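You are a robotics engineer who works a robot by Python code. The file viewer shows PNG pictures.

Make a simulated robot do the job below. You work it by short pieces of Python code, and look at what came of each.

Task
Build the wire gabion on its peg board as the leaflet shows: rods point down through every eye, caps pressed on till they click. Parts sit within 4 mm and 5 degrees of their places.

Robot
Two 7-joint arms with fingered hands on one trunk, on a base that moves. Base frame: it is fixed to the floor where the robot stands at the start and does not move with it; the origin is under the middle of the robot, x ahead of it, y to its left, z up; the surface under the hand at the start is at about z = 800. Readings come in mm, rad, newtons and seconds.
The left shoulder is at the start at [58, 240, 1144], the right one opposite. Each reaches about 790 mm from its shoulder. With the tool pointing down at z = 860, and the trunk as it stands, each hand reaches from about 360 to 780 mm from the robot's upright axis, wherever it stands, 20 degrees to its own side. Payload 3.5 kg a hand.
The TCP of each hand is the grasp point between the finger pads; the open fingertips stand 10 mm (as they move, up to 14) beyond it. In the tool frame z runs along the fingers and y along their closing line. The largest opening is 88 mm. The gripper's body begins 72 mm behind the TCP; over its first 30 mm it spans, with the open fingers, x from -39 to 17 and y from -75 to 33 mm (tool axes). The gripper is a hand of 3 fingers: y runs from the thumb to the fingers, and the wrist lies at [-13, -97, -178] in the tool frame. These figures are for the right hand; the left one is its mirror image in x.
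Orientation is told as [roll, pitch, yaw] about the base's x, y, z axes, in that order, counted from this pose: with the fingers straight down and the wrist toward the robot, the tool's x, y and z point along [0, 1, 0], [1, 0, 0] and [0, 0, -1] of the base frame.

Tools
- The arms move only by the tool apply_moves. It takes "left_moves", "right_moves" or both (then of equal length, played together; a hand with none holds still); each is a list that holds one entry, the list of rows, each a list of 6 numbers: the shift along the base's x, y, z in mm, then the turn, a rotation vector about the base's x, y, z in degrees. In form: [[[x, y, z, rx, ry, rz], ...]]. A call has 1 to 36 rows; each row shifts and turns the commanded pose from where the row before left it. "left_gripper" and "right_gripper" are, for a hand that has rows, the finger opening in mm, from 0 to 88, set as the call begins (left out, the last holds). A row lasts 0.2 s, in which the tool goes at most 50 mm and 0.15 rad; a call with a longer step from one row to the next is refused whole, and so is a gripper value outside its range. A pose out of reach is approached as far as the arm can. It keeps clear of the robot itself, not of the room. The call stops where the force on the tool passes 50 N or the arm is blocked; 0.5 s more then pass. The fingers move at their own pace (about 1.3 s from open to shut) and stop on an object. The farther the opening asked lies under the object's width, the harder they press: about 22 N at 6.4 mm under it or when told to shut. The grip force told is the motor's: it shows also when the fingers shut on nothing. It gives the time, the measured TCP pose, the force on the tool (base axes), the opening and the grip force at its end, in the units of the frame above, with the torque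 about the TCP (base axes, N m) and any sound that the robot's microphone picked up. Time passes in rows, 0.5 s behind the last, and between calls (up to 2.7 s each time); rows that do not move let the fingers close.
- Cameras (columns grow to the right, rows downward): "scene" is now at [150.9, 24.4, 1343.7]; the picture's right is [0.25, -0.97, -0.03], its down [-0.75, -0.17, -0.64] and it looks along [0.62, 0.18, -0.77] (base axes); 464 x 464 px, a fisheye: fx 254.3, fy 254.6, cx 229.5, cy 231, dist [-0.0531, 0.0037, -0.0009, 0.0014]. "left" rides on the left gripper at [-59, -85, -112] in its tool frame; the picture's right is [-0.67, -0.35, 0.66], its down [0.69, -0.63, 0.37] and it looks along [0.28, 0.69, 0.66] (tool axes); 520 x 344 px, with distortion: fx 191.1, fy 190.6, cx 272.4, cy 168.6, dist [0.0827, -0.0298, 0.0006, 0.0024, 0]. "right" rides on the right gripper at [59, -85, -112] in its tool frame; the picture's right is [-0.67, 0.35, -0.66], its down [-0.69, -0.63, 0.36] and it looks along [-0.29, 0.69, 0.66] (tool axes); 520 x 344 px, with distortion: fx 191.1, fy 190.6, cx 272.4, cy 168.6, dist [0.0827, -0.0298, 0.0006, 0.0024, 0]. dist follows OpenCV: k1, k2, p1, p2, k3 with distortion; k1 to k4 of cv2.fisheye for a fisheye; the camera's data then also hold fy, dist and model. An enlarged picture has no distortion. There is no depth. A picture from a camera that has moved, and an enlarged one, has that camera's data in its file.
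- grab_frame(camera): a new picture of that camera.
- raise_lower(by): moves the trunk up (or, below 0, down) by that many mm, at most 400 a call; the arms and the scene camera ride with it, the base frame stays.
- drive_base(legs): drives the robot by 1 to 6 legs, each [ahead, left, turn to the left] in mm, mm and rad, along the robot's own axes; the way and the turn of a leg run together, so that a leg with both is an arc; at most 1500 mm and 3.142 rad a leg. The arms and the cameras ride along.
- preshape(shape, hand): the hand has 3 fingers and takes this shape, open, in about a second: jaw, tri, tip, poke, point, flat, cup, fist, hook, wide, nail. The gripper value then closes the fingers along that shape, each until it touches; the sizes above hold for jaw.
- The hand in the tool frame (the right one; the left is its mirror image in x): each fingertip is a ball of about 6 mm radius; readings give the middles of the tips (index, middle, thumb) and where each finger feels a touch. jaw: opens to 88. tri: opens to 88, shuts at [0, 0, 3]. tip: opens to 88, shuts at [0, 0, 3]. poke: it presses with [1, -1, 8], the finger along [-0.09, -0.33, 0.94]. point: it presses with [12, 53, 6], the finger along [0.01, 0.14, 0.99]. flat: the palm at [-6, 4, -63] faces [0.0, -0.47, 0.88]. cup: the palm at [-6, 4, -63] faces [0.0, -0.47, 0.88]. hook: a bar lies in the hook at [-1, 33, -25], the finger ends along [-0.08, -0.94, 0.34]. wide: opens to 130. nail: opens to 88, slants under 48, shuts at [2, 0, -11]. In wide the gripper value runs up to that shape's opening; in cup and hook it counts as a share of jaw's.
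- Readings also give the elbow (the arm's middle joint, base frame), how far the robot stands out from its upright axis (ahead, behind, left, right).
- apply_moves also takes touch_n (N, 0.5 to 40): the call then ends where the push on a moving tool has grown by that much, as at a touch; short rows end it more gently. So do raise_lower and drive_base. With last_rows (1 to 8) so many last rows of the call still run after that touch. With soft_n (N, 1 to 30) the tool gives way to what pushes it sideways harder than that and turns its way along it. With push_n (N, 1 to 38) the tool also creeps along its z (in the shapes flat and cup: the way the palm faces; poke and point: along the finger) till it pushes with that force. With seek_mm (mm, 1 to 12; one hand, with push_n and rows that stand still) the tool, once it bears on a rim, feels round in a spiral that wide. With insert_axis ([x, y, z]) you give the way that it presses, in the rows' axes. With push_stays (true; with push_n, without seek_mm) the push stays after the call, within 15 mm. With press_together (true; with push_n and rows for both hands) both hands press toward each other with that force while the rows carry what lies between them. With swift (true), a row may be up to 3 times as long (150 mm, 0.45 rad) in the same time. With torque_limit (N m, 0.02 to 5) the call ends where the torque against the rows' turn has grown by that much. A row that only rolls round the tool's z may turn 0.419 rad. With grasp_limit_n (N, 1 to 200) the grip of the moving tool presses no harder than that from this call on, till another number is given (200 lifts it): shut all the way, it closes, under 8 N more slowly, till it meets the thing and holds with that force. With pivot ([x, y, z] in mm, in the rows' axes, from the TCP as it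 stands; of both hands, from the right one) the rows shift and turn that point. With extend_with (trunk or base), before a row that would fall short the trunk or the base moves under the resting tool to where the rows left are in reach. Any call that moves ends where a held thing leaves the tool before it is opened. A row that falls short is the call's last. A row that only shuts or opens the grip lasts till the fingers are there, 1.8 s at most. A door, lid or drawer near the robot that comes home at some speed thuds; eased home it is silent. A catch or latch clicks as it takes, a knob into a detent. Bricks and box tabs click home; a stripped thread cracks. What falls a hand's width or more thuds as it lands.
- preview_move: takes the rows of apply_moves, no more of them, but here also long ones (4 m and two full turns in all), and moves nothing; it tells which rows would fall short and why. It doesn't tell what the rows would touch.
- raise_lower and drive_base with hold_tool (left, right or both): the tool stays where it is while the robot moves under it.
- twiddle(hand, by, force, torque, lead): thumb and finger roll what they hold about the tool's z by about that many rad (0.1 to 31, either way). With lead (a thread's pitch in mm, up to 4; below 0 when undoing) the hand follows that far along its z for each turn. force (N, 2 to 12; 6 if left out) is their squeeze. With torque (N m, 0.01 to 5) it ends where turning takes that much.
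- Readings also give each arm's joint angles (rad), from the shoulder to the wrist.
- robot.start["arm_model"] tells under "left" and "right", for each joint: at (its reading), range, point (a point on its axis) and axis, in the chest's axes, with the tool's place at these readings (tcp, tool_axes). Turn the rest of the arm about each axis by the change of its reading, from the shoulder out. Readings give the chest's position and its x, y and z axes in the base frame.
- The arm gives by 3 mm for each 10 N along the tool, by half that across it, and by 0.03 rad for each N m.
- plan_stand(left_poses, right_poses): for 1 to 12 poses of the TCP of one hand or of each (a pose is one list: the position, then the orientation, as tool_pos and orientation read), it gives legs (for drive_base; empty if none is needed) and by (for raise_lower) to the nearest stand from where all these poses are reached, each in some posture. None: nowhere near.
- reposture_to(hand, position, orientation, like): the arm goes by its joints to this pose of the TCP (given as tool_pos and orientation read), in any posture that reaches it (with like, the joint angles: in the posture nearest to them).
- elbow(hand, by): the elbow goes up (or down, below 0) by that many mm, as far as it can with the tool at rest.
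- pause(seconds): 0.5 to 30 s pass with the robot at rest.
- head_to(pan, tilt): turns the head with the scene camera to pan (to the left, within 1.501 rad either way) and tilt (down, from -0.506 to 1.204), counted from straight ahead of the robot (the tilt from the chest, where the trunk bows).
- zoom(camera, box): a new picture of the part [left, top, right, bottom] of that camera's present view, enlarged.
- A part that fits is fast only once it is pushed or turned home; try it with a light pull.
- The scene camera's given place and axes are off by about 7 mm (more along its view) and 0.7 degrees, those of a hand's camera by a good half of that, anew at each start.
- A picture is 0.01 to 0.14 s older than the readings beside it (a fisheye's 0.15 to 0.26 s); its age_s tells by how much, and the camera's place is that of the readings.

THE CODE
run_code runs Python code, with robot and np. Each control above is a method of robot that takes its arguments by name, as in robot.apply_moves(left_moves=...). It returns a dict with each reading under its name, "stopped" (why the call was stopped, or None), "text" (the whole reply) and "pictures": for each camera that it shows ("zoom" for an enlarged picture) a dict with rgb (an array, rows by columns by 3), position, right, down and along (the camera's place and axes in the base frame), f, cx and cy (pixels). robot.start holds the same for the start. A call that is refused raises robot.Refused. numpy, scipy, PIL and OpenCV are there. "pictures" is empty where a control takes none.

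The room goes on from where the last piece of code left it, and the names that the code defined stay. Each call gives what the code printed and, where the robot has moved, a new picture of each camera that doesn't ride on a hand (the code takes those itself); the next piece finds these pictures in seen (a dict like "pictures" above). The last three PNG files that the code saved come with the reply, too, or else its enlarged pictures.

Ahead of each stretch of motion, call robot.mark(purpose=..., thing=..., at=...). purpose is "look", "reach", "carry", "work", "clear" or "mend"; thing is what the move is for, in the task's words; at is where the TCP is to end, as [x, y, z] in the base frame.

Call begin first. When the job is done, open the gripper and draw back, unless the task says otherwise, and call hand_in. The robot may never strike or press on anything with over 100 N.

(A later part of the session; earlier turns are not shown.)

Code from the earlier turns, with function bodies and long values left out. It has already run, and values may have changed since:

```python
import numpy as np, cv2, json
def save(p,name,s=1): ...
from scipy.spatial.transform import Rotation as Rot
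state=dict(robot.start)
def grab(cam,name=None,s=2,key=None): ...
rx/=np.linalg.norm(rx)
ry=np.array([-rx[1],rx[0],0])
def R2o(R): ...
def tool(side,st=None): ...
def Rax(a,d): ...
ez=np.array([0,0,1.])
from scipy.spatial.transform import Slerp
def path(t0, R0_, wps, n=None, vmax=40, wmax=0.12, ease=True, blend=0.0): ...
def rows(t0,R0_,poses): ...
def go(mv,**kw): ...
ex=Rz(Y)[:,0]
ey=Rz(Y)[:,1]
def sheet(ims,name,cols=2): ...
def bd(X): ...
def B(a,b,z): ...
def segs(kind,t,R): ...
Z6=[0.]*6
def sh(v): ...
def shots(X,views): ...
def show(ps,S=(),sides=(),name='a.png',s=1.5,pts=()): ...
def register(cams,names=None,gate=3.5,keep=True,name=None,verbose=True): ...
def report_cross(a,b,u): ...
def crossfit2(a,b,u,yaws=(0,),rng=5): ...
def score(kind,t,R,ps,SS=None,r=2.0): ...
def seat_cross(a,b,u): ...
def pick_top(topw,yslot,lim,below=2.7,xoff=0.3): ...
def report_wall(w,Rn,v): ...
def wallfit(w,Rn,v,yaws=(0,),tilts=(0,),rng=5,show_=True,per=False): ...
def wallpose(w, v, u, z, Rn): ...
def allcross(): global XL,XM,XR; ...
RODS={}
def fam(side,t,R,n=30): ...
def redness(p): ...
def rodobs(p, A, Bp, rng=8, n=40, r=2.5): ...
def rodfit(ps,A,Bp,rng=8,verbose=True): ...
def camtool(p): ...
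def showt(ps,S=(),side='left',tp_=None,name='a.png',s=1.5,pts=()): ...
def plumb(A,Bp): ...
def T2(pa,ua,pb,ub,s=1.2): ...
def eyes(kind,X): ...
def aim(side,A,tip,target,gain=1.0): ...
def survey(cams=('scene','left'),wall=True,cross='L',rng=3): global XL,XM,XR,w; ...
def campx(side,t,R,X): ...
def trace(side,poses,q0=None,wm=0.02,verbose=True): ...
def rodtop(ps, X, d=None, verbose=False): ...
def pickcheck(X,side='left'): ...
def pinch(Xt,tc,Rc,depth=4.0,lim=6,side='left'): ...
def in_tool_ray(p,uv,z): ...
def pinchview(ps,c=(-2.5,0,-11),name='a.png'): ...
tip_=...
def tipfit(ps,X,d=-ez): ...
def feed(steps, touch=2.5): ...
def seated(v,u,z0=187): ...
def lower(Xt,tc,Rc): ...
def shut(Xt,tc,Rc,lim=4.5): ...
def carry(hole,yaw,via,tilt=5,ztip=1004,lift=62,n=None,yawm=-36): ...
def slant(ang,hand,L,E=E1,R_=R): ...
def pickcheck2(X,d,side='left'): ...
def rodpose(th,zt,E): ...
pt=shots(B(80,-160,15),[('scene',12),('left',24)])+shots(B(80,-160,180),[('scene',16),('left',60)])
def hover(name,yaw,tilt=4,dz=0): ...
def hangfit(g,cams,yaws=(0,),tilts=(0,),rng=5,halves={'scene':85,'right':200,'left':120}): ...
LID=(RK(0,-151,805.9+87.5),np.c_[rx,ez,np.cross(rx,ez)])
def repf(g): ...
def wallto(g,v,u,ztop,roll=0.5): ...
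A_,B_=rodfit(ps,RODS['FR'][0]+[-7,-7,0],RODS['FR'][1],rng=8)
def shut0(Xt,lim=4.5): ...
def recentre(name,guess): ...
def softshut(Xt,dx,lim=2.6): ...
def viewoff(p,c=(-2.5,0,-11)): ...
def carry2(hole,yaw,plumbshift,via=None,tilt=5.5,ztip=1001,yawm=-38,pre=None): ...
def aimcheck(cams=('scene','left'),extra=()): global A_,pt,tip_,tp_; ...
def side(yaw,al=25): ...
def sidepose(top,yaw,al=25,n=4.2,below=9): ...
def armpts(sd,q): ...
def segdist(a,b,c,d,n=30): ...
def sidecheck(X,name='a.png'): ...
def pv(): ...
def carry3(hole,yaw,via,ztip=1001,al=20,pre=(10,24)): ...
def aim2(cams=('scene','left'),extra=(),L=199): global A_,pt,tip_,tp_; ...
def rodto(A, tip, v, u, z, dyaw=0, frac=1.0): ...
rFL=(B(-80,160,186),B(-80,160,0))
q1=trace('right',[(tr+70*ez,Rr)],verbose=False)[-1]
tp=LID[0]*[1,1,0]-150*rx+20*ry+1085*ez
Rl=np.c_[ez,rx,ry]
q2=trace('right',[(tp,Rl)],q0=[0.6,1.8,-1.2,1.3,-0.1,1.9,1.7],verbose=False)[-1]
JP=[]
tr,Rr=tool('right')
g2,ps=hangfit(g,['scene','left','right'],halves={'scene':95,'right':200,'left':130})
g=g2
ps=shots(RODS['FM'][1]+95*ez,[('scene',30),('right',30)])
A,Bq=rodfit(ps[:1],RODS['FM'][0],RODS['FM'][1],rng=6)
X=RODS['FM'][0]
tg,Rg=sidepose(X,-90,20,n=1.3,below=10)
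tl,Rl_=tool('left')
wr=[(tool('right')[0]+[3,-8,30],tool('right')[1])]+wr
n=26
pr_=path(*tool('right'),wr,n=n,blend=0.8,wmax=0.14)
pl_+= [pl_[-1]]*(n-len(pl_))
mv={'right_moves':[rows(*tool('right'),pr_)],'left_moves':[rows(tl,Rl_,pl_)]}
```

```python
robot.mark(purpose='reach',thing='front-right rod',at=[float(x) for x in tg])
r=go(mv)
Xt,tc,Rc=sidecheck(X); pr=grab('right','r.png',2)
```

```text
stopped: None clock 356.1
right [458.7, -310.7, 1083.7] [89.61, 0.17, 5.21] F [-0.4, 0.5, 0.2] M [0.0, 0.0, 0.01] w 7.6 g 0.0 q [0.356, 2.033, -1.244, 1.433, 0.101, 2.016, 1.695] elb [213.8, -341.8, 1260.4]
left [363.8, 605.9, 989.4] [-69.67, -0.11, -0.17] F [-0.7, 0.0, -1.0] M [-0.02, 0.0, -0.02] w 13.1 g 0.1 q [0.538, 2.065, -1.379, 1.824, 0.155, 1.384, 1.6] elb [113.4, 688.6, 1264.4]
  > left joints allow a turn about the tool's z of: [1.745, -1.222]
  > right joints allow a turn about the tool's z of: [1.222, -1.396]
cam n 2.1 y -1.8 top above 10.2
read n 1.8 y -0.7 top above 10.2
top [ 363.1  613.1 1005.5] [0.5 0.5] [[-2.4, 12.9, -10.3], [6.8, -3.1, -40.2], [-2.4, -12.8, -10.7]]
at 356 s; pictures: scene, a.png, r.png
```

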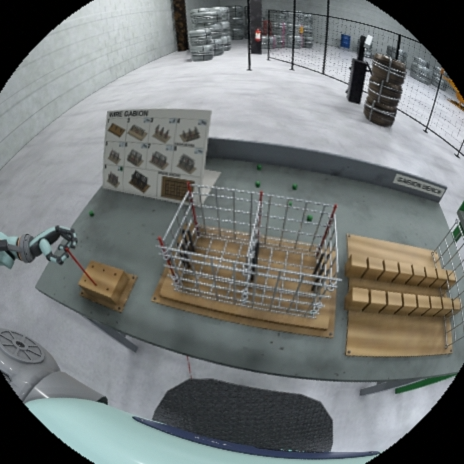

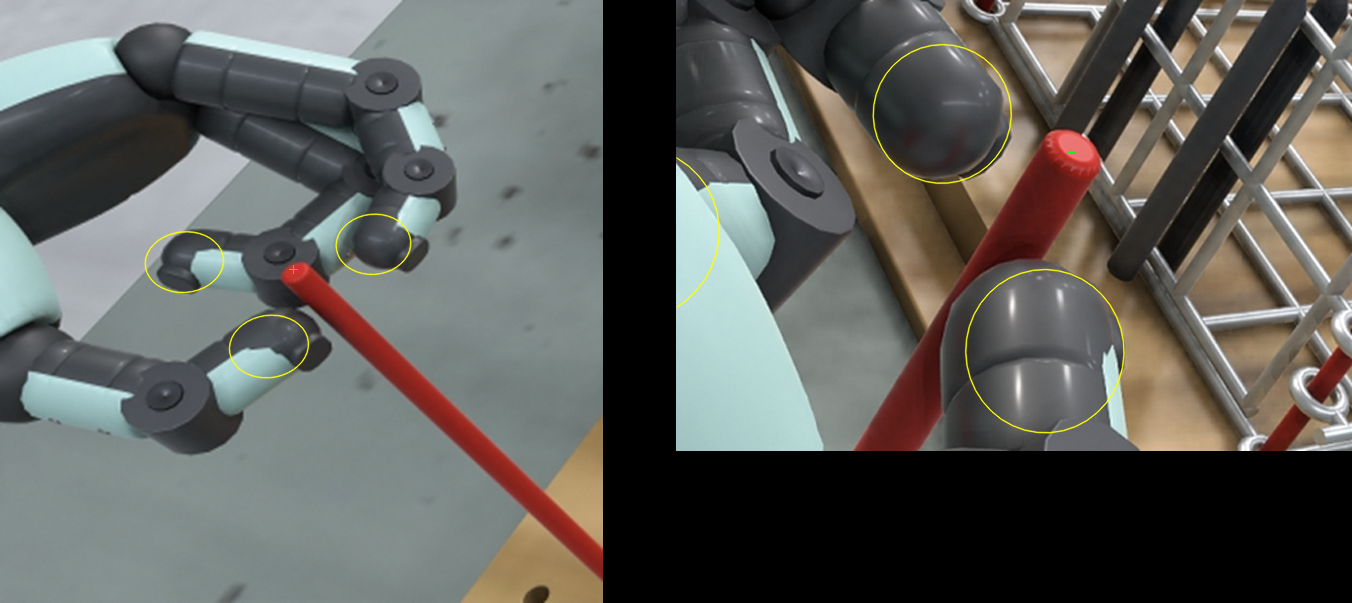

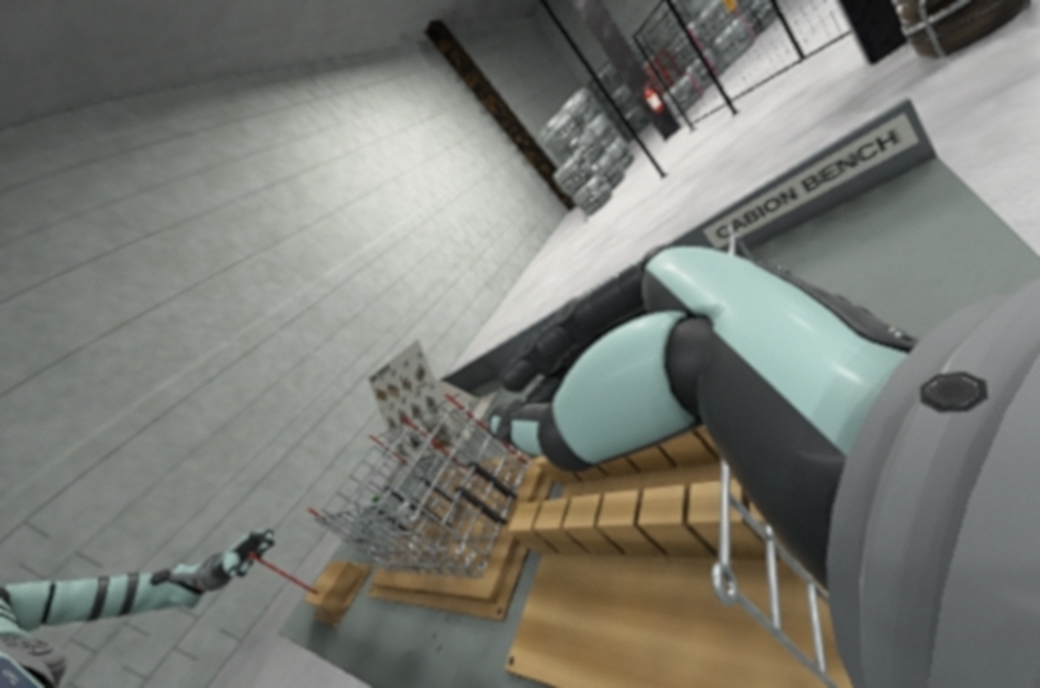

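```python
r=go({'left_moves':[[Z6,Z6]]},left_gripper=4.5,grasp_limit_n=4)
r=go({'left_moves':[[Z6,Z6,Z6]]},left_gripper=0.8,grasp_limit_n=4)
tt=np.array(state['left_fingertips']); p0,v0=pv(); print(tt.tolist(),v0)
if tt[0,1]-tt[2,1]>12 and v0 and v0[1]<31.8:
    t,R=tool('left'); robot.mark(purpose='carry',thing='front-right rod',at=[float(x) for x in sidepose([482.2,106.7,1011],-140,20)[0]])
    pl_=np.array([-0.5,4.6,0])
    r=go({'left_moves':[[sh(pl_*0.6),sh(pl_*0.4+3*ez),sh(8*ez),sh(11*ez),sh(8*ez),Z6,Z6]]})
p1,v1=pv(); print(v1,state['left_fingertips'])
ps=shots(tool('left')[0],[('scene',14)])
sheet([np.asarray(p0['rgb']),np.asarray(p1['rgb']),np.asarray(ps[0]['rgb'])],'a.png',cols=3)
```

```text
stopped: None clock 357.6
left [363.8, 605.9, 989.4] [-69.67, -0.06, -0.17] F [-0.1, -0.1, -0.5] M [0.02, 0.0, -0.03] w 4.4 g 0.1 q [0.538, 2.065, -1.381, 1.824, 0.155, 1.384, 1.6] elb [113.4, 688.6, 1264.4]
  > left_mean force: [-0.02, 0.0, -0.04]
  > right_mean force: [0.39, -0.01, -0.1]
  > left joints allow a turn about the tool's z of: [1.745, -1.222]
stopped: None clock 358.9
left [363.8, 606.0, 989.3] [-69.67, -0.06, -0.17] F [0.4, 0.0, 0.1] M [0.01, -0.02, 0.0] w 0.3 g 4.1 q [0.538, 2.065, -1.381, 1.824, 0.155, 1.384, 1.6] elb [113.4, 688.6, 1264.4]
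  > left_mean force: [-0.07, 0.16, 0.11]
  > left_touch: [[-1.5, 2.4, -7.9], -, [-0.1, -3.0, -8.1]]
  > right_mean force: [-0.04, 0.1, -0.02]
  > left joints allow a turn about the tool's z of: [1.745, -1.222]
[[-3.7, 6.5, -9.9], [6.6, -2.6, -44.9], [-2.4, -7.1, -11.0]] (1.14, 31.6)
stopped: None clock 360.4
left [365.7, 610.5, 1018.2] [-69.67, -0.06, -0.17] F [0.1, -0.7, -0.5] M [-0.02, 0.01, 0.0] w 0.3 g 4.0 q [0.546, 2.136, -1.351, 1.836, 0.138, 1.426, 1.648] elb [105.5, 677.8, 1283.7]
  > left_mean force: [0.14, -0.21, -0.19]
  > left_touch: [[-2.6, 2.3, -7.7], -, [-1.3, -3.2, -7.9]]
  > right_mean force: [-0.15, 0.1, 0.23]
  > left joints allow a turn about the tool's z of: [1.745, -1.222]
(0.91, 31.37) [[-3.7, 6.5, -9.9], [6.8, -3.0, -46.1], [-2.4, -7.1, -11.0]]
at 360 s; pictures: scene, a.png
```

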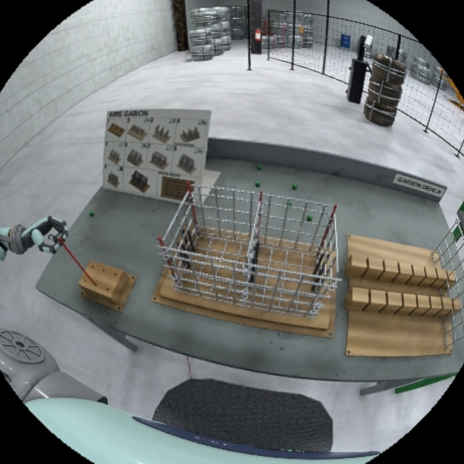

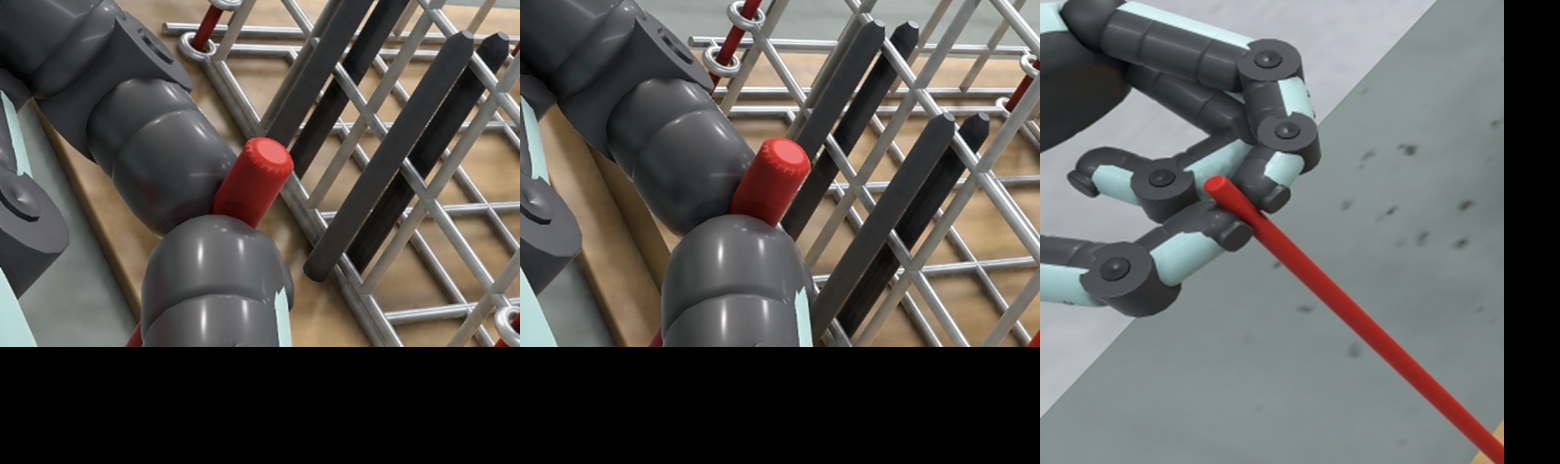

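```python
def dvec(yaw): return np.array([np.cos(np.radians(yaw)),np.sin(np.radians(yaw)),0])
hole=B(-79.6,-160.5,0)+16*dvec(-140)
mv=carry3(hole,-140,[(415,605,925,0.1),(475,520,1006,0.4),(500,400,1008,0.6),(502,280,1008,0.8),(492,180,1006,0.97)],ztip=1002)
pvw=robot.preview_move(**mv)['text']; print(len(mv['left_moves'][0]),pvw)
if pvw.startswith('every'):
    r=go(mv); print(pv()[1],state['left_fingertips']); aim2(extra=('right',))
```

```text
[[366.0, 618.0, 845.0], [366.0, 618.0, 859.0], [374.0, 616.0, 885.0], [393.0, 611.0, 905.0], [413.0, 602.0, 925.0], [428.0, 586.0, 943.0], [442.0, 567.0, 961.0], [455.0, 548.0, 979.0], [469.0, 528.0, 997.0], [478.0, 504.0, 1006.0], [484.0, 475.0, 1007.0], [490.0, 446.0, 1007.0], [496.0, 417.0, 1008.0], [500.0, 388.0, 1008.0], [501.0, 359.0, 1008.0], [501.0, 329.0, 1008.0], [502.0, 299.0, 1008.0], [501.0, 270.0, 1008.0], [498.0, 240.0, 1007.0], [495.0, 211.0, 1007.0], [491.0, 182.0, 1006.0], [485.0, 153.0, 1005.0], [478.0, 124.0, 1003.0], [473.0, 107.0, 1003.0], [471.0, 99.0, 1002.0], [470.0, 96.0, 1002.0], [470.0, 96.0, 1002.0]]
27 every row is in reach
left fingertips at the last pose, as now bent (base frame): [[474.0, 93.0, 1192.0], [497.0, 124.0, 1195.0], [467.0, 103.0, 1192.0]]
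stopped: None clock 366.8
left [463.4, 91.4, 1185.6] [-70.13, 0.06, -49.9] F [0.1, 0.7, -0.6] M [-0.01, 0.0, 0.0] w 0.0 g 4.2 q [2.021, 0.874, -1.609, 1.803, 0.031, 0.667, 2.782] elb [397.7, 530.3, 1287.4]
  > left_touch: [[-2.3, 1.8, -6.9], -, [-1.4, -1.6, -7.1]]
  > left joints allow a turn about the tool's z of: [2.269, -0.873]
(1.46, 33.92) [[-3.6, 5.0, -9.8], [6.8, -3.0, -46.1], [-2.2, -6.7, -11.9]]
n [27, 23, 3] rms 0.18 width 4.0 lean [-13.  -8.]
top [ -97.7 -171.6  381.9] by reading [ -93.8 -169.6  381.9] line tip [ -51.9 -148.9  189.6] tip [ -51.6 -148.6  189.2] [0.5 0.2 0.5] [True, True, True]
at 367 s; pictures: scene, a.png
```

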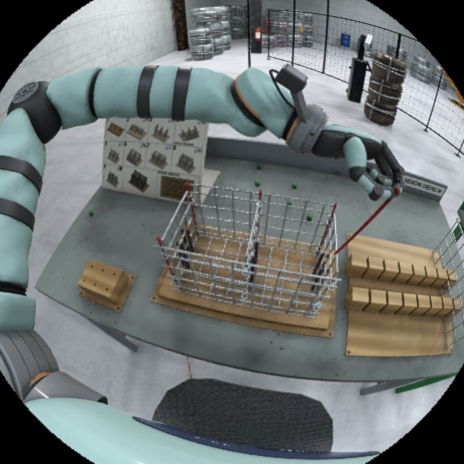

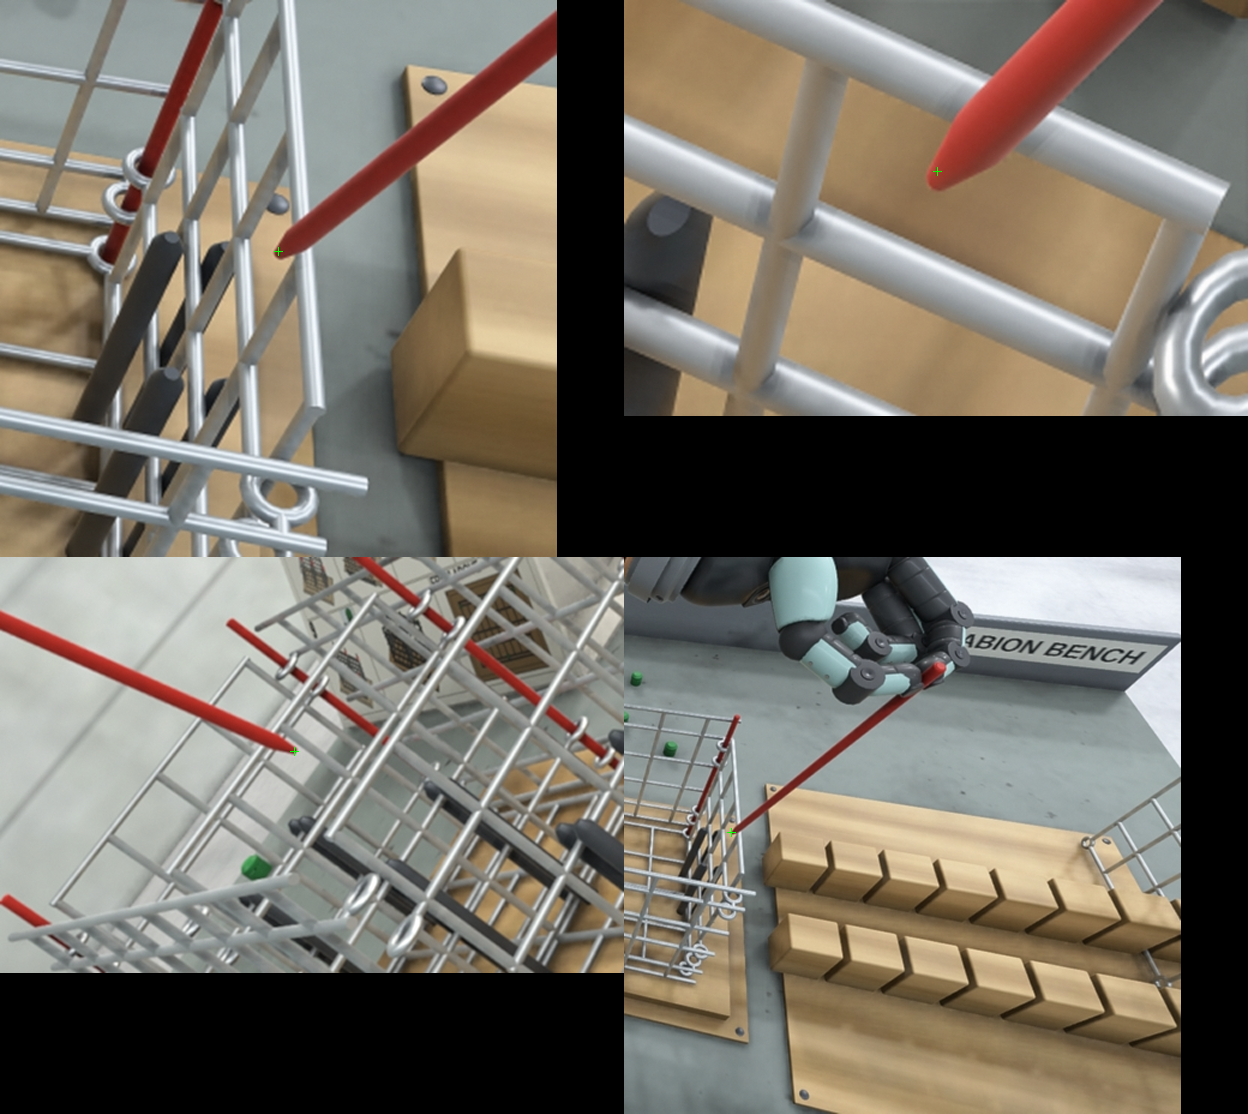

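```python
t,R=tool('left')
t1,R1=rodto(A_,tip_,-80.5,-161,178,dyaw=0); print(np.degrees(R2o(R1)),t1-t)
Q=trace('left',[(t1,R1),(t1-90*ez,R1),(t1-140*ez,R1)],verbose=False)
for q in Q:
    J,tt,Rr=armpts('left',q); print('   ',q.round(2).tolist(),'el',J[3].round(0),'wr',J[5].round(0),'FLrod',round(segdist(J[3],J[5],*rFL)))
sl=Slerp([0,1],Rot.from_matrix([R,R1]))
poses=[(t+(t1-t)*s,sl(s).as_matrix()) for s in(0.08,0.25,0.45,0.65,0.82,0.94,1.0,1.0,1.0)]
r=go({'left_moves':[rows(t,R,poses)]}); print(pv()[1],state['left_fingertips'])
aim2(extra=('right',))
```

```text
[-84.7   2.2 -50.2] [12.3  9.8 -3.6]
    [1.88, 0.85, -1.59, 1.75, 0.2, 0.77, 2.66] el [ 409.  532. 1250.] wr [ 551.  289. 1190.] FLrod 215
    [1.71, 0.77, -1.64, 1.72, 0.2, 0.76, 2.47] el [ 422.  528. 1195.] wr [ 551.  289. 1100.] FLrod 145
    [1.62, 0.72, -1.67, 1.67, 0.18, 0.78, 2.36] el [ 426.  522. 1164.] wr [ 551.  289. 1050.] FLrod 108
stopped: None clock 368.6
left [476.9, 102.3, 1183.5] [-84.74, 2.23, -50.31] F [0.1, -0.2, -0.1] M [0.0, -0.01, 0.03] w 0.0 g 4.1 q [1.852, 0.855, -1.567, 1.754, 0.173, 0.77, 2.674] elb [404.2, 534.2, 1246.2]
  > left_mean force: [-0.05, -0.03, 0.14]
  > left_touch: [[-2.7, 1.8, -6.1], -, [-0.8, -2.3, -7.2]]
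  > right_mean force: [0.03, -0.11, -0.06]
  > left joints allow a turn about the tool's z of: [2.269, -0.873]
(0.29, 34.91) [[-3.0, 6.2, -10.3], [6.8, -3.0, -46.1], [-1.4, -5.4, -12.2]]
n [37, 21, 8] rms 0.23 width 4.0 lean [-7.1  3.2]
top [ -81.7 -159.   377.4] by reading [ -76.  -158.3  377.4] line tip [ -58.3 -172.3  180.2] tip [ -58.1 -172.8  178.7] [0.3 0.2 0.2] [True, True, True]
at 369 s; pictures: scene, a.png
```

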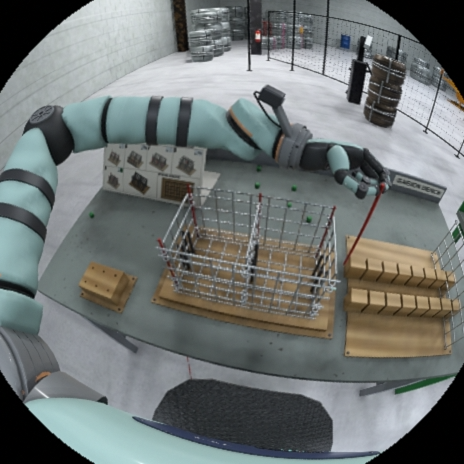

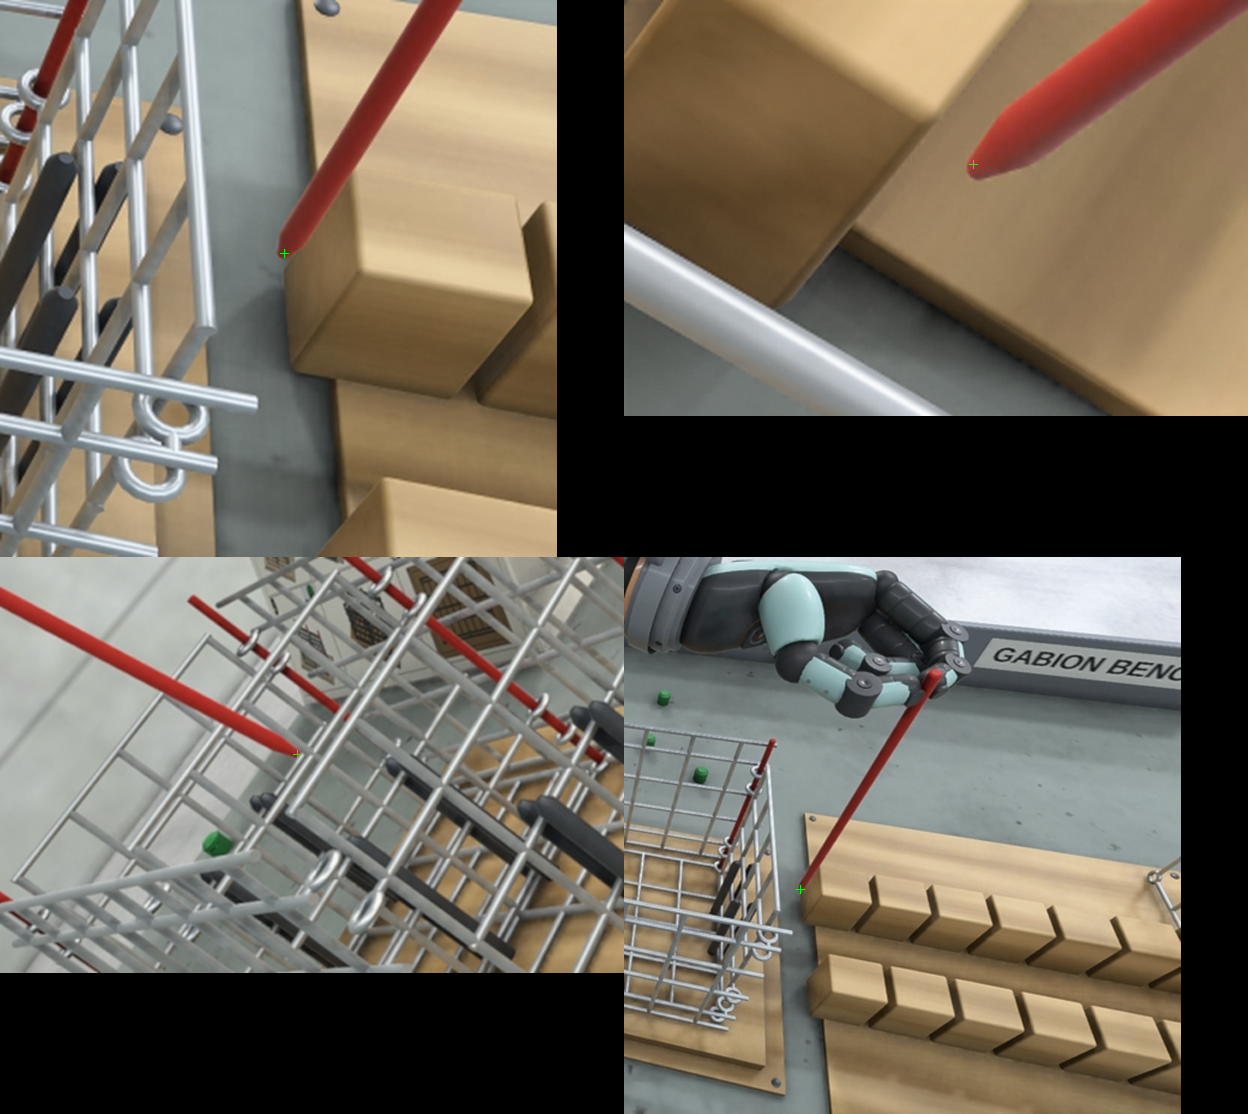

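```python
t,R=tool('left')
t1,R1=rodto(A_,tip_,-79.5,-160.5,176,frac=0.7); print(np.degrees(R2o(R1)),t1-t)
sl=Slerp([0,1],Rot.from_matrix([R,R1]))
poses=[(t+(t1-t)*s,sl(s).as_matrix()) for s in(0.15,0.45,0.8,1.0)]+[(t1-k*ez,R1) for k in(5,12,18,21,21,21)]
r=go({'left_moves':[rows(t,R,poses)]}); print(pv()[1],state['left_fingertips'])
aim2(extra=('right',)); p1,_=pv(); save(p1,'b.png',1.3)
```

```text
[-87.1   7.1 -50.5] [-6.3  2.6 -2.4]
stopped: None clock 370.7
left [470.4, 103.1, 1158.3] [-87.2, 7.28, -50.53] F [-0.2, -0.1, 0.6] M [-0.01, 0.0, 0.0] w 0.0 g 4.0 q [1.831, 0.85, -1.609, 1.784, 0.188, 0.759, 2.707] elb [408.0, 537.5, 1243.9]
  > left_mean force: [0.08, -0.14, -0.25]
  > left_touch: [[-2.0, 1.6, -7.4], -, [-1.1, -1.8, -7.2]]
  > right_mean force: [-0.32, 0.08, -0.1]
  > left joints allow a turn about the tool's z of: [2.269, -0.873]
(1.12, 34.99) [[-3.3, 4.7, -9.8], [6.8, -3.0, -46.1], [-2.1, -7.4, -12.4]]
n [34, 23, 7] rms 0.14 width 3.9 lean [-2.1 -2. ]
top [ -86.5 -157.7  351.6] by reading [ -81.2 -157.6  351.6] line tip [ -78.6 -151.5  152.8] tip [ -77.8 -152.3  154.8] [2.3 1.2 1.4] [True, True, True]
at 371 s; pictures: scene, a.png, b.png
```

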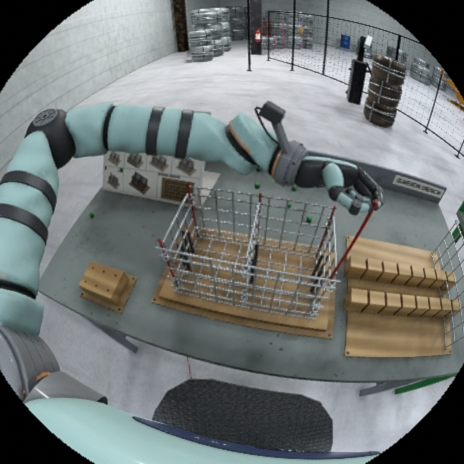

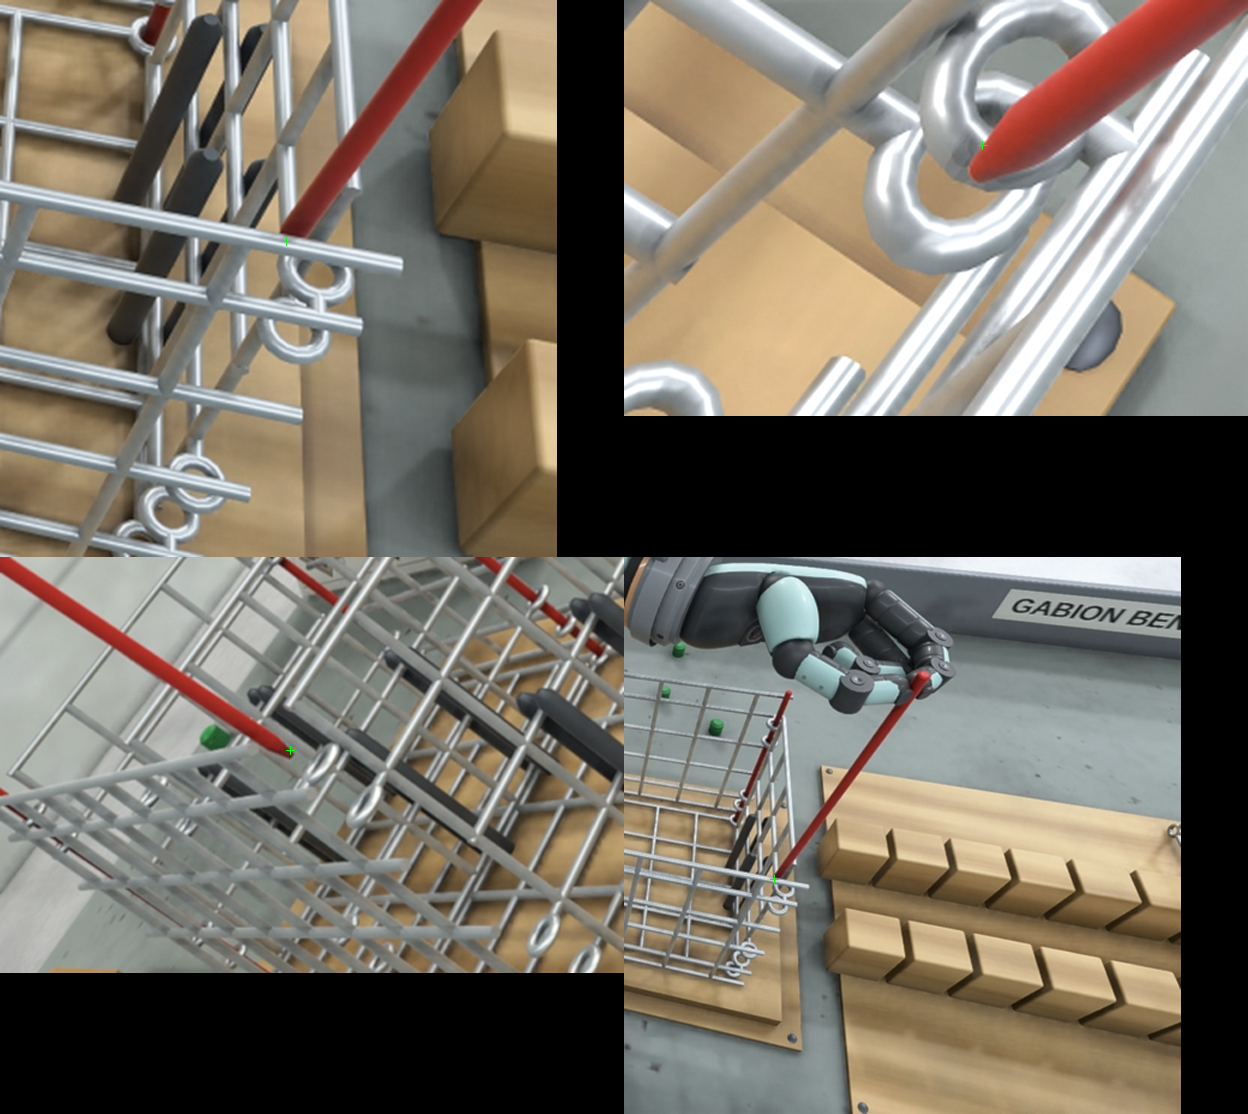

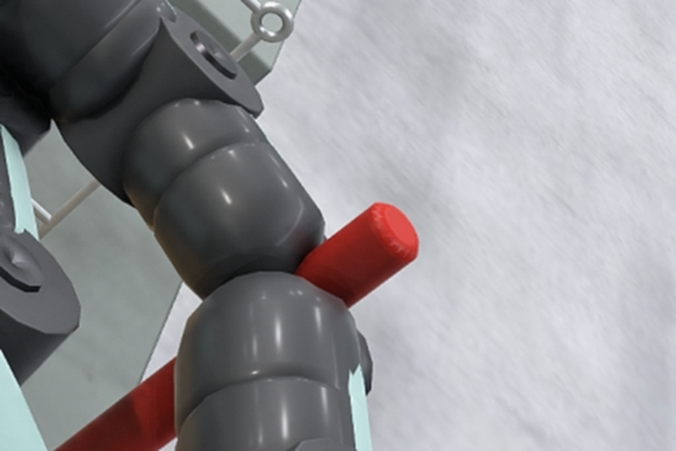

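```python
E1,e=T2(pt[0],(316,276),pt[1],(406,92)); E2,e2=T2(pt[0],(295,333),pt[1],(335,178)); print(E1,e,E2,e2)
d=B(-79.6,-160.4,152.5)-tip_; print(d)
r=go({'left_moves':[[sh(d*0.25),sh(d*0.45),sh(d*0.3),Z6,Z6]]}); print(pv()[1])
aim2(extra=('right',))
```

```text
[ -79.2 -160.4  146.3] [0. 0.] [ -81.2 -161.9  125.5] [0.2 0.2]
[-0.2 -9.  -0.3]
stopped: None clock 371.8
left [469.0, 94.4, 1159.7] [-87.2, 7.28, -50.53] F [-0.1, 0.2, 1.5] M [-0.01, -0.03, 0.01] w 0.0 g 3.8 q [1.836, 0.829, -1.604, 1.773, 0.199, 0.744, 2.712] elb [410.5, 530.7, 1243.5]
  > left_mean force: [-0.23, -0.33, -0.13]
  > left_touch: [[-2.7, 1.8, -7.4], -, [-2.1, -1.4, -6.5]]
  > right_mean force: [-0.21, 0.55, 0.01]
  > left joints allow a turn about the tool's z of: [2.269, -0.873]
(1.14, 35.0)
n [35, 22, 7] rms 0.12 width 4.0 lean [-2.1 -2.1]
top [ -87.5 -166.2  353. ] by reading [ -83.4 -166.1  353. ] line tip [ -79.5 -159.6  154.3] tip [ -78.6 -160.1  155.8] [2.5 1.4 1.6] [True, True, True]
at 372 s; pictures: scene, a.png
```

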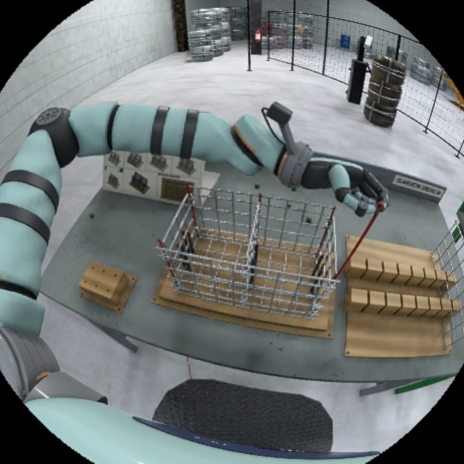

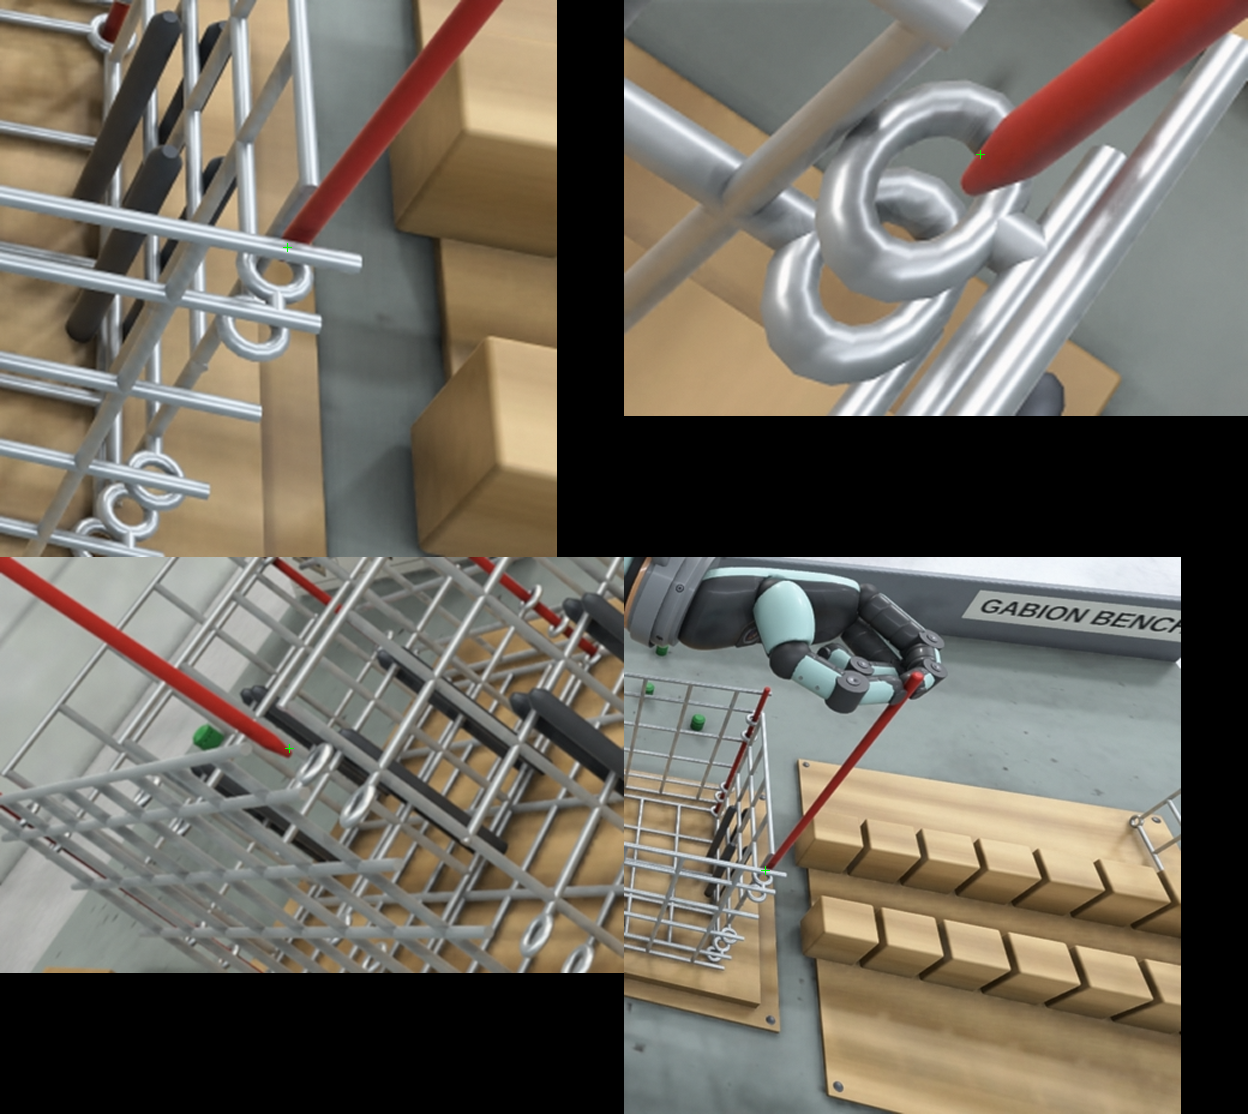

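```python
t,R=tool('left'); robot.mark(purpose='work',thing='front-right rod',at=[float(x) for x in sidepose([482.2,106.7,1014],-140,20)[0]])
t1=t-1.0*ex-1.5*ey; t2=t1-12*ez; piv=B(-80.2,-161,146); Qm=plumb(A_,tip_); Qm=Rot.from_rotvec(Rot.from_matrix(Qm).as_rotvec()*1.05)
poses=[(t1-1*ez,R),(t1-4*ez,R),(t1-8*ez,R),(t2,R)]
for s,dz in((0.3,2),(0.7,4),(1,7)):
    Q_=Rot.from_rotvec(Qm.as_rotvec()*s).as_matrix(); poses.append((piv+Q_@(t2-piv)-dz*ez,Q_@R))
t3,R3=poses[-1]; poses+=[(t3-k*ez,R3) for k in(3,7,11,15,20,25,30,35,40,45,50,55,60,65,70)]
r=go({'left_moves':[rows(t,R,poses)]},touch_n=2.0); print(pv()[1],state['left_fingertips'])
aim2(extra=('right',))
```

```text
stopped: None clock 376.6
left [476.6, 100.8, 1071.3] [-90.24, 6.99, -50.88] F [0.2, 0.0, -0.5] M [0.02, 0.02, -0.01] w 0.0 g 3.9 q [1.616, 0.745, -1.62, 1.695, 0.154, 0.791, 2.538] elb [423.0, 528.6, 1171.2]
  > left_touch: [[-1.8, 2.5, -6.9], -, [-2.4, -1.5, -7.0]]
  > left joints allow a turn about the tool's z of: [1.92, -0.873]
(1.15, 35.01) [[-3.3, 4.7, -9.8], [6.8, -3.0, -46.1], [-2.1, -7.4, -12.4]]
n [19, 18, 21] rms 0.22 width 4.0 lean [-0.  -0.1]
top [ -80.4 -160.5  264. ] by reading [ -74.8 -160.   264. ] line tip [ -80.3 -160.2   65. ] tip [ -80.3 -160.1   64.5] [0.2 0.4 0.3] [True, True, True]
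at 377 s; pictures: scene, a.png
```

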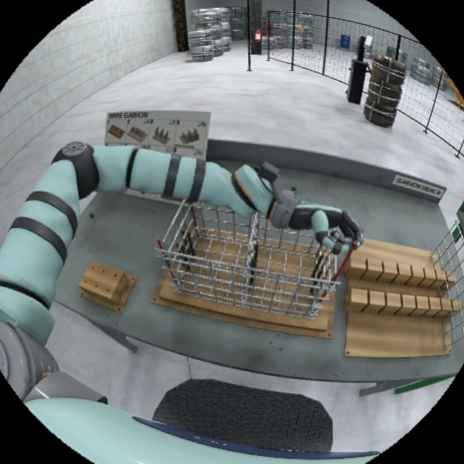

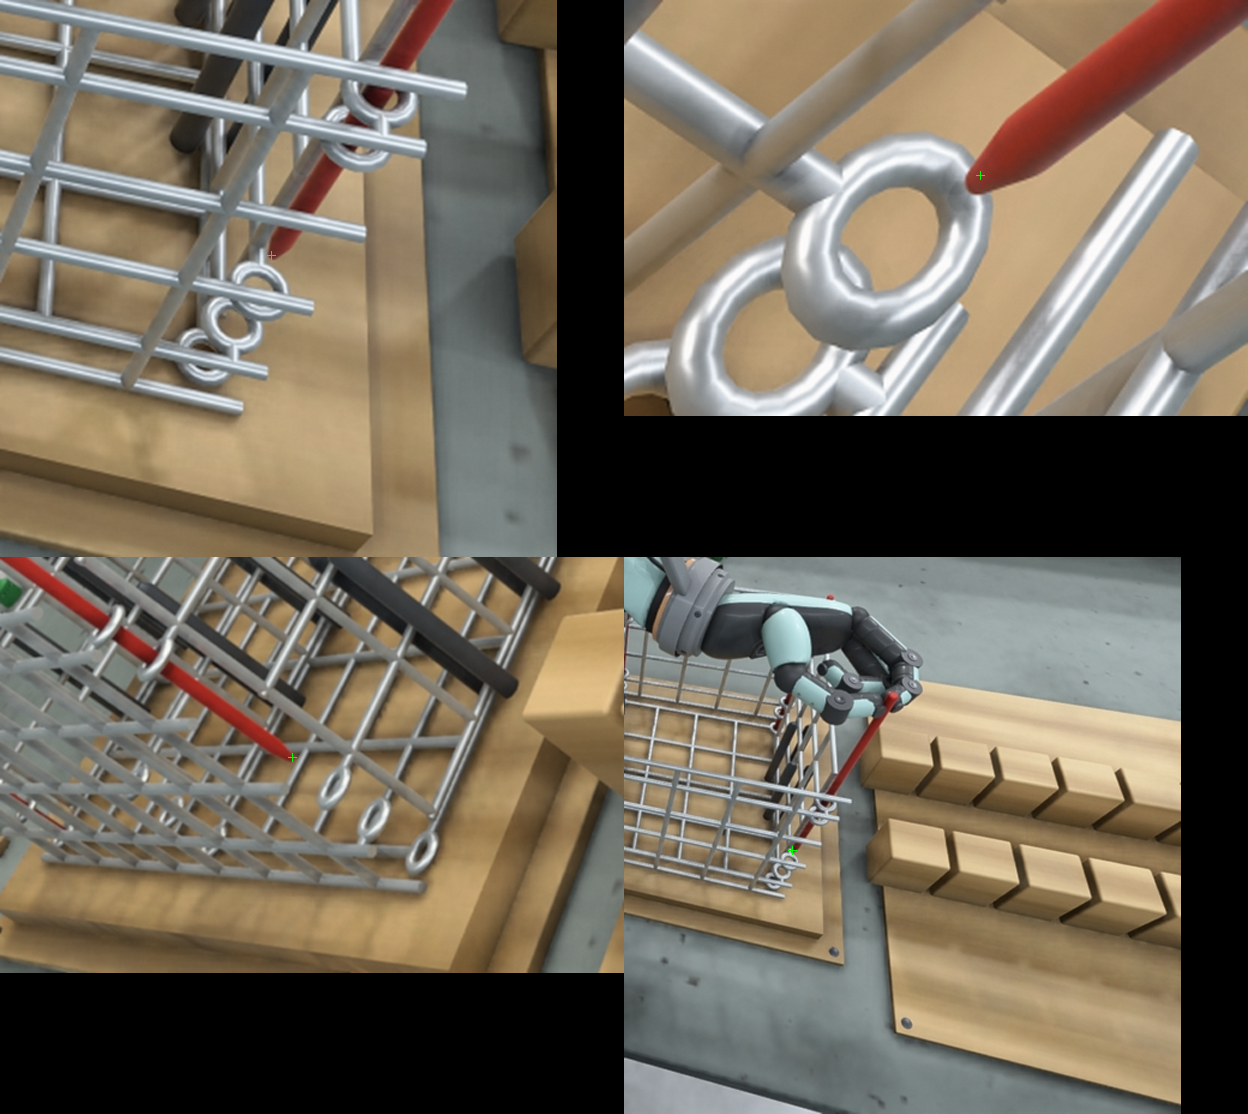

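```python
t,R=tool('left'); pv_=np.array([-2,0,-6.5]); P0=t+R@pv_
ax=np.cross(ez,dvec(-140.9)); # pitching the fingers down
poses=[(t-k*ez+np.minimum(k/10,1)*(-0.2*ex-0.4*ey),R) for k in(3,7,11,15,19,23,27)]
P1=poses[-1][0]+R@pv_
for an,dz in((1.5,3),(4,6),(7,9),(10,12),(13,15),(15.5,18),(17,21)):
    R_=Rax(ax,an)@R; poses.append((P1-dz*ez-R_@pv_,R_))
t3,R3=poses[-1]; poses+=[(t3-k*ez,R3) for k in(4,8,12,15,18,20)]
print(np.degrees(R2o(R3)),(R3@[0,0,1]))
Q=trace('left',[poses[6],poses[13],poses[-1]],verbose=False)
for q in Q:
    J,tt,Rr=armpts('left',q); print('   ',q.round(2).tolist(),'el',J[3].round(0),'wr',J[5].round(0),'FLrod',round(segdist(J[3],J[5],*rFL)))
r=go({'left_moves':[rows(t,R,poses)]},touch_n=2.0); print(pv()[1],state['left_fingertips'])
register(['scene','left','right'],verbose=False)
t,R=tool('left'); print(bd(t+R@pv_))
ps=shots(B(-80,-160,15),[('scene',12),('left',26),('right',30)])+shots(t,[('scene',50)]); show(ps,[],s=1.2)
```

```text
[-73.1   6.7 -48.8] [-0.7 -0.6 -0.3]
    [1.59, 0.71, -1.66, 1.65, 0.17, 0.81, 2.47] el [ 427.  520. 1156.] wr [ 553.  288. 1043.] FLrod 103
    [1.76, 0.72, -1.78, 1.7, 0.13, 0.66, 2.46] el [ 428.  511. 1202.] wr [ 548.  284. 1072.] FLrod 137
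    [1.73, 0.69, -1.8, 1.68, 0.15, 0.66, 2.41] el [ 431.  508. 1190.] wr [ 548.  284. 1052.] FLrod 123
stopped: None clock 381.0
left [477.7, 100.7, 1001.0] [-72.99, 6.82, -48.76] F [0.2, -0.1, -0.3] M [0.01, 0.02, -0.02] w 0.0 g 4.5 q [1.672, 0.709, -1.744, 1.689, 0.045, 0.637, 2.496] elb [427.9, 516.4, 1182.6]
  > left_touch: [[0.0, 1.2, -6.6], -, [-0.7, -3.4, -7.2]]
  > left joints allow a turn about the tool's z of: [1.745, -0.873]
(0.65, 33.68) [[-2.9, 6.6, -10.2], [6.8, -3.0, -46.1], [-2.1, -7.4, -12.4]]
[ -80.2 -162.7  185.3]
at 381 s; pictures: scene, a.png
```

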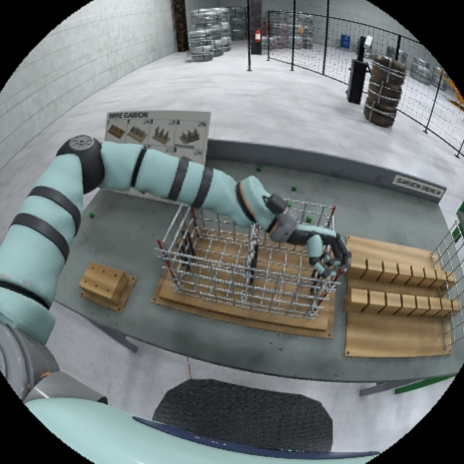

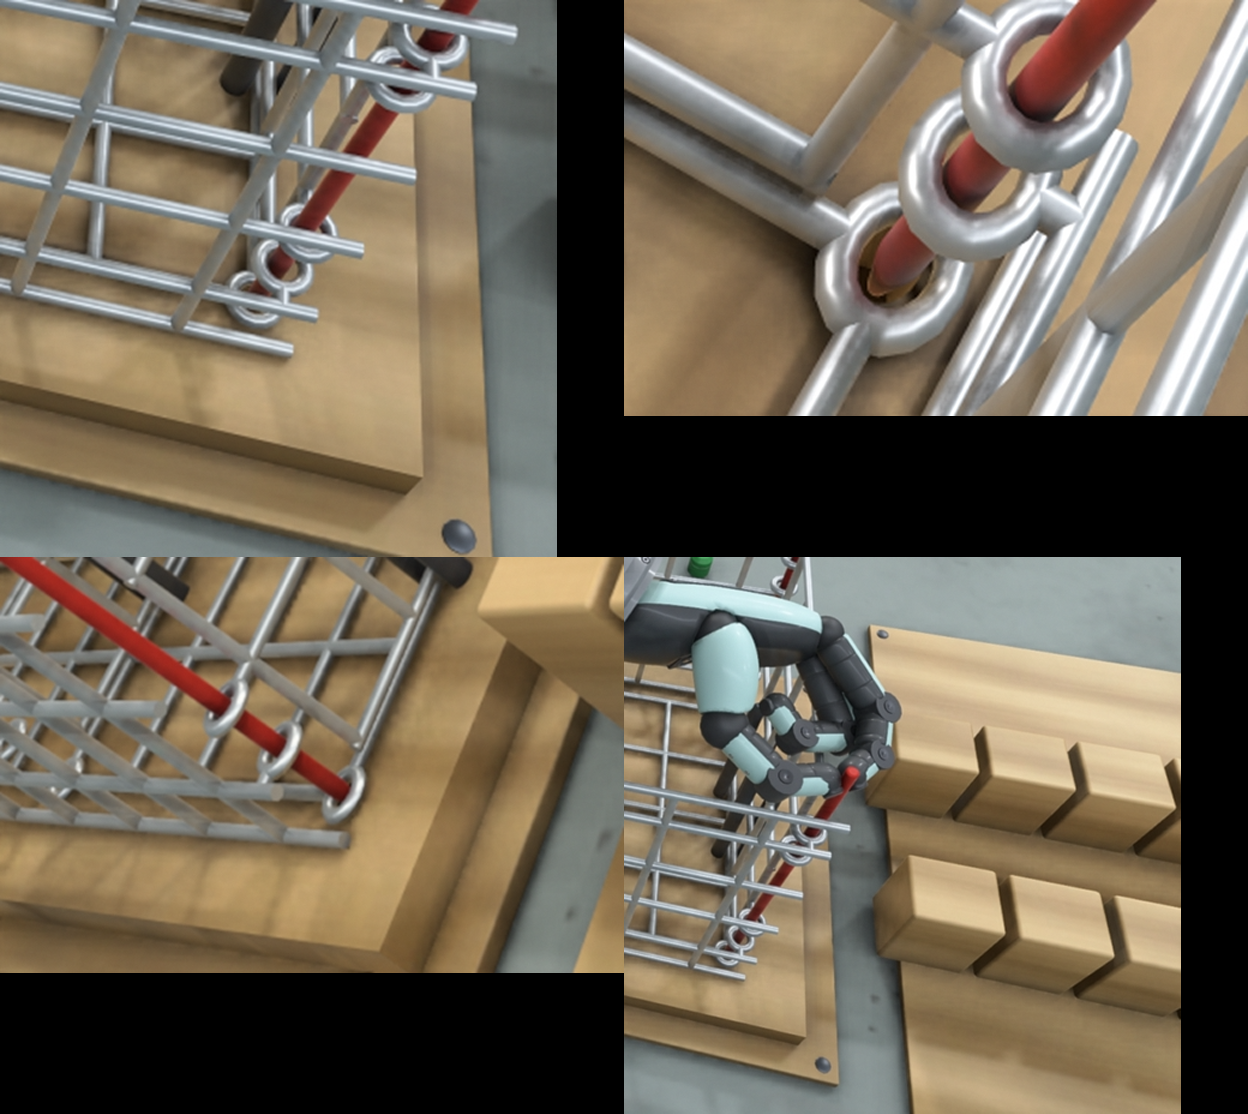

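```python
t,R=tool('left'); robot.mark(purpose='clear',thing='front-right rod',at=[float(x) for x in t+[0,8,30]])
r=go({'left_moves':[[sh([0,0,-1]),Z6]]},left_gripper=14,grasp_limit_n=200)
Xs=seated(-80,-160)
```

```text
stopped: None clock 381.8
left [475.2, 101.7, 999.4] [-72.99, 6.82, -48.64] F [0.3, 0.1, -0.2] M [0.03, 0.01, 0.0] w 5.4 g 0.0 q [1.67, 0.709, -1.744, 1.691, 0.045, 0.635, 2.494] elb [425.8, 513.6, 1182.7]
  > left joints allow a turn about the tool's z of: [1.745, -0.873]
rod top [ -79.6 -161.   177.1] [3.9 3.9]
at 382 s; pictures: scene, a.png
```

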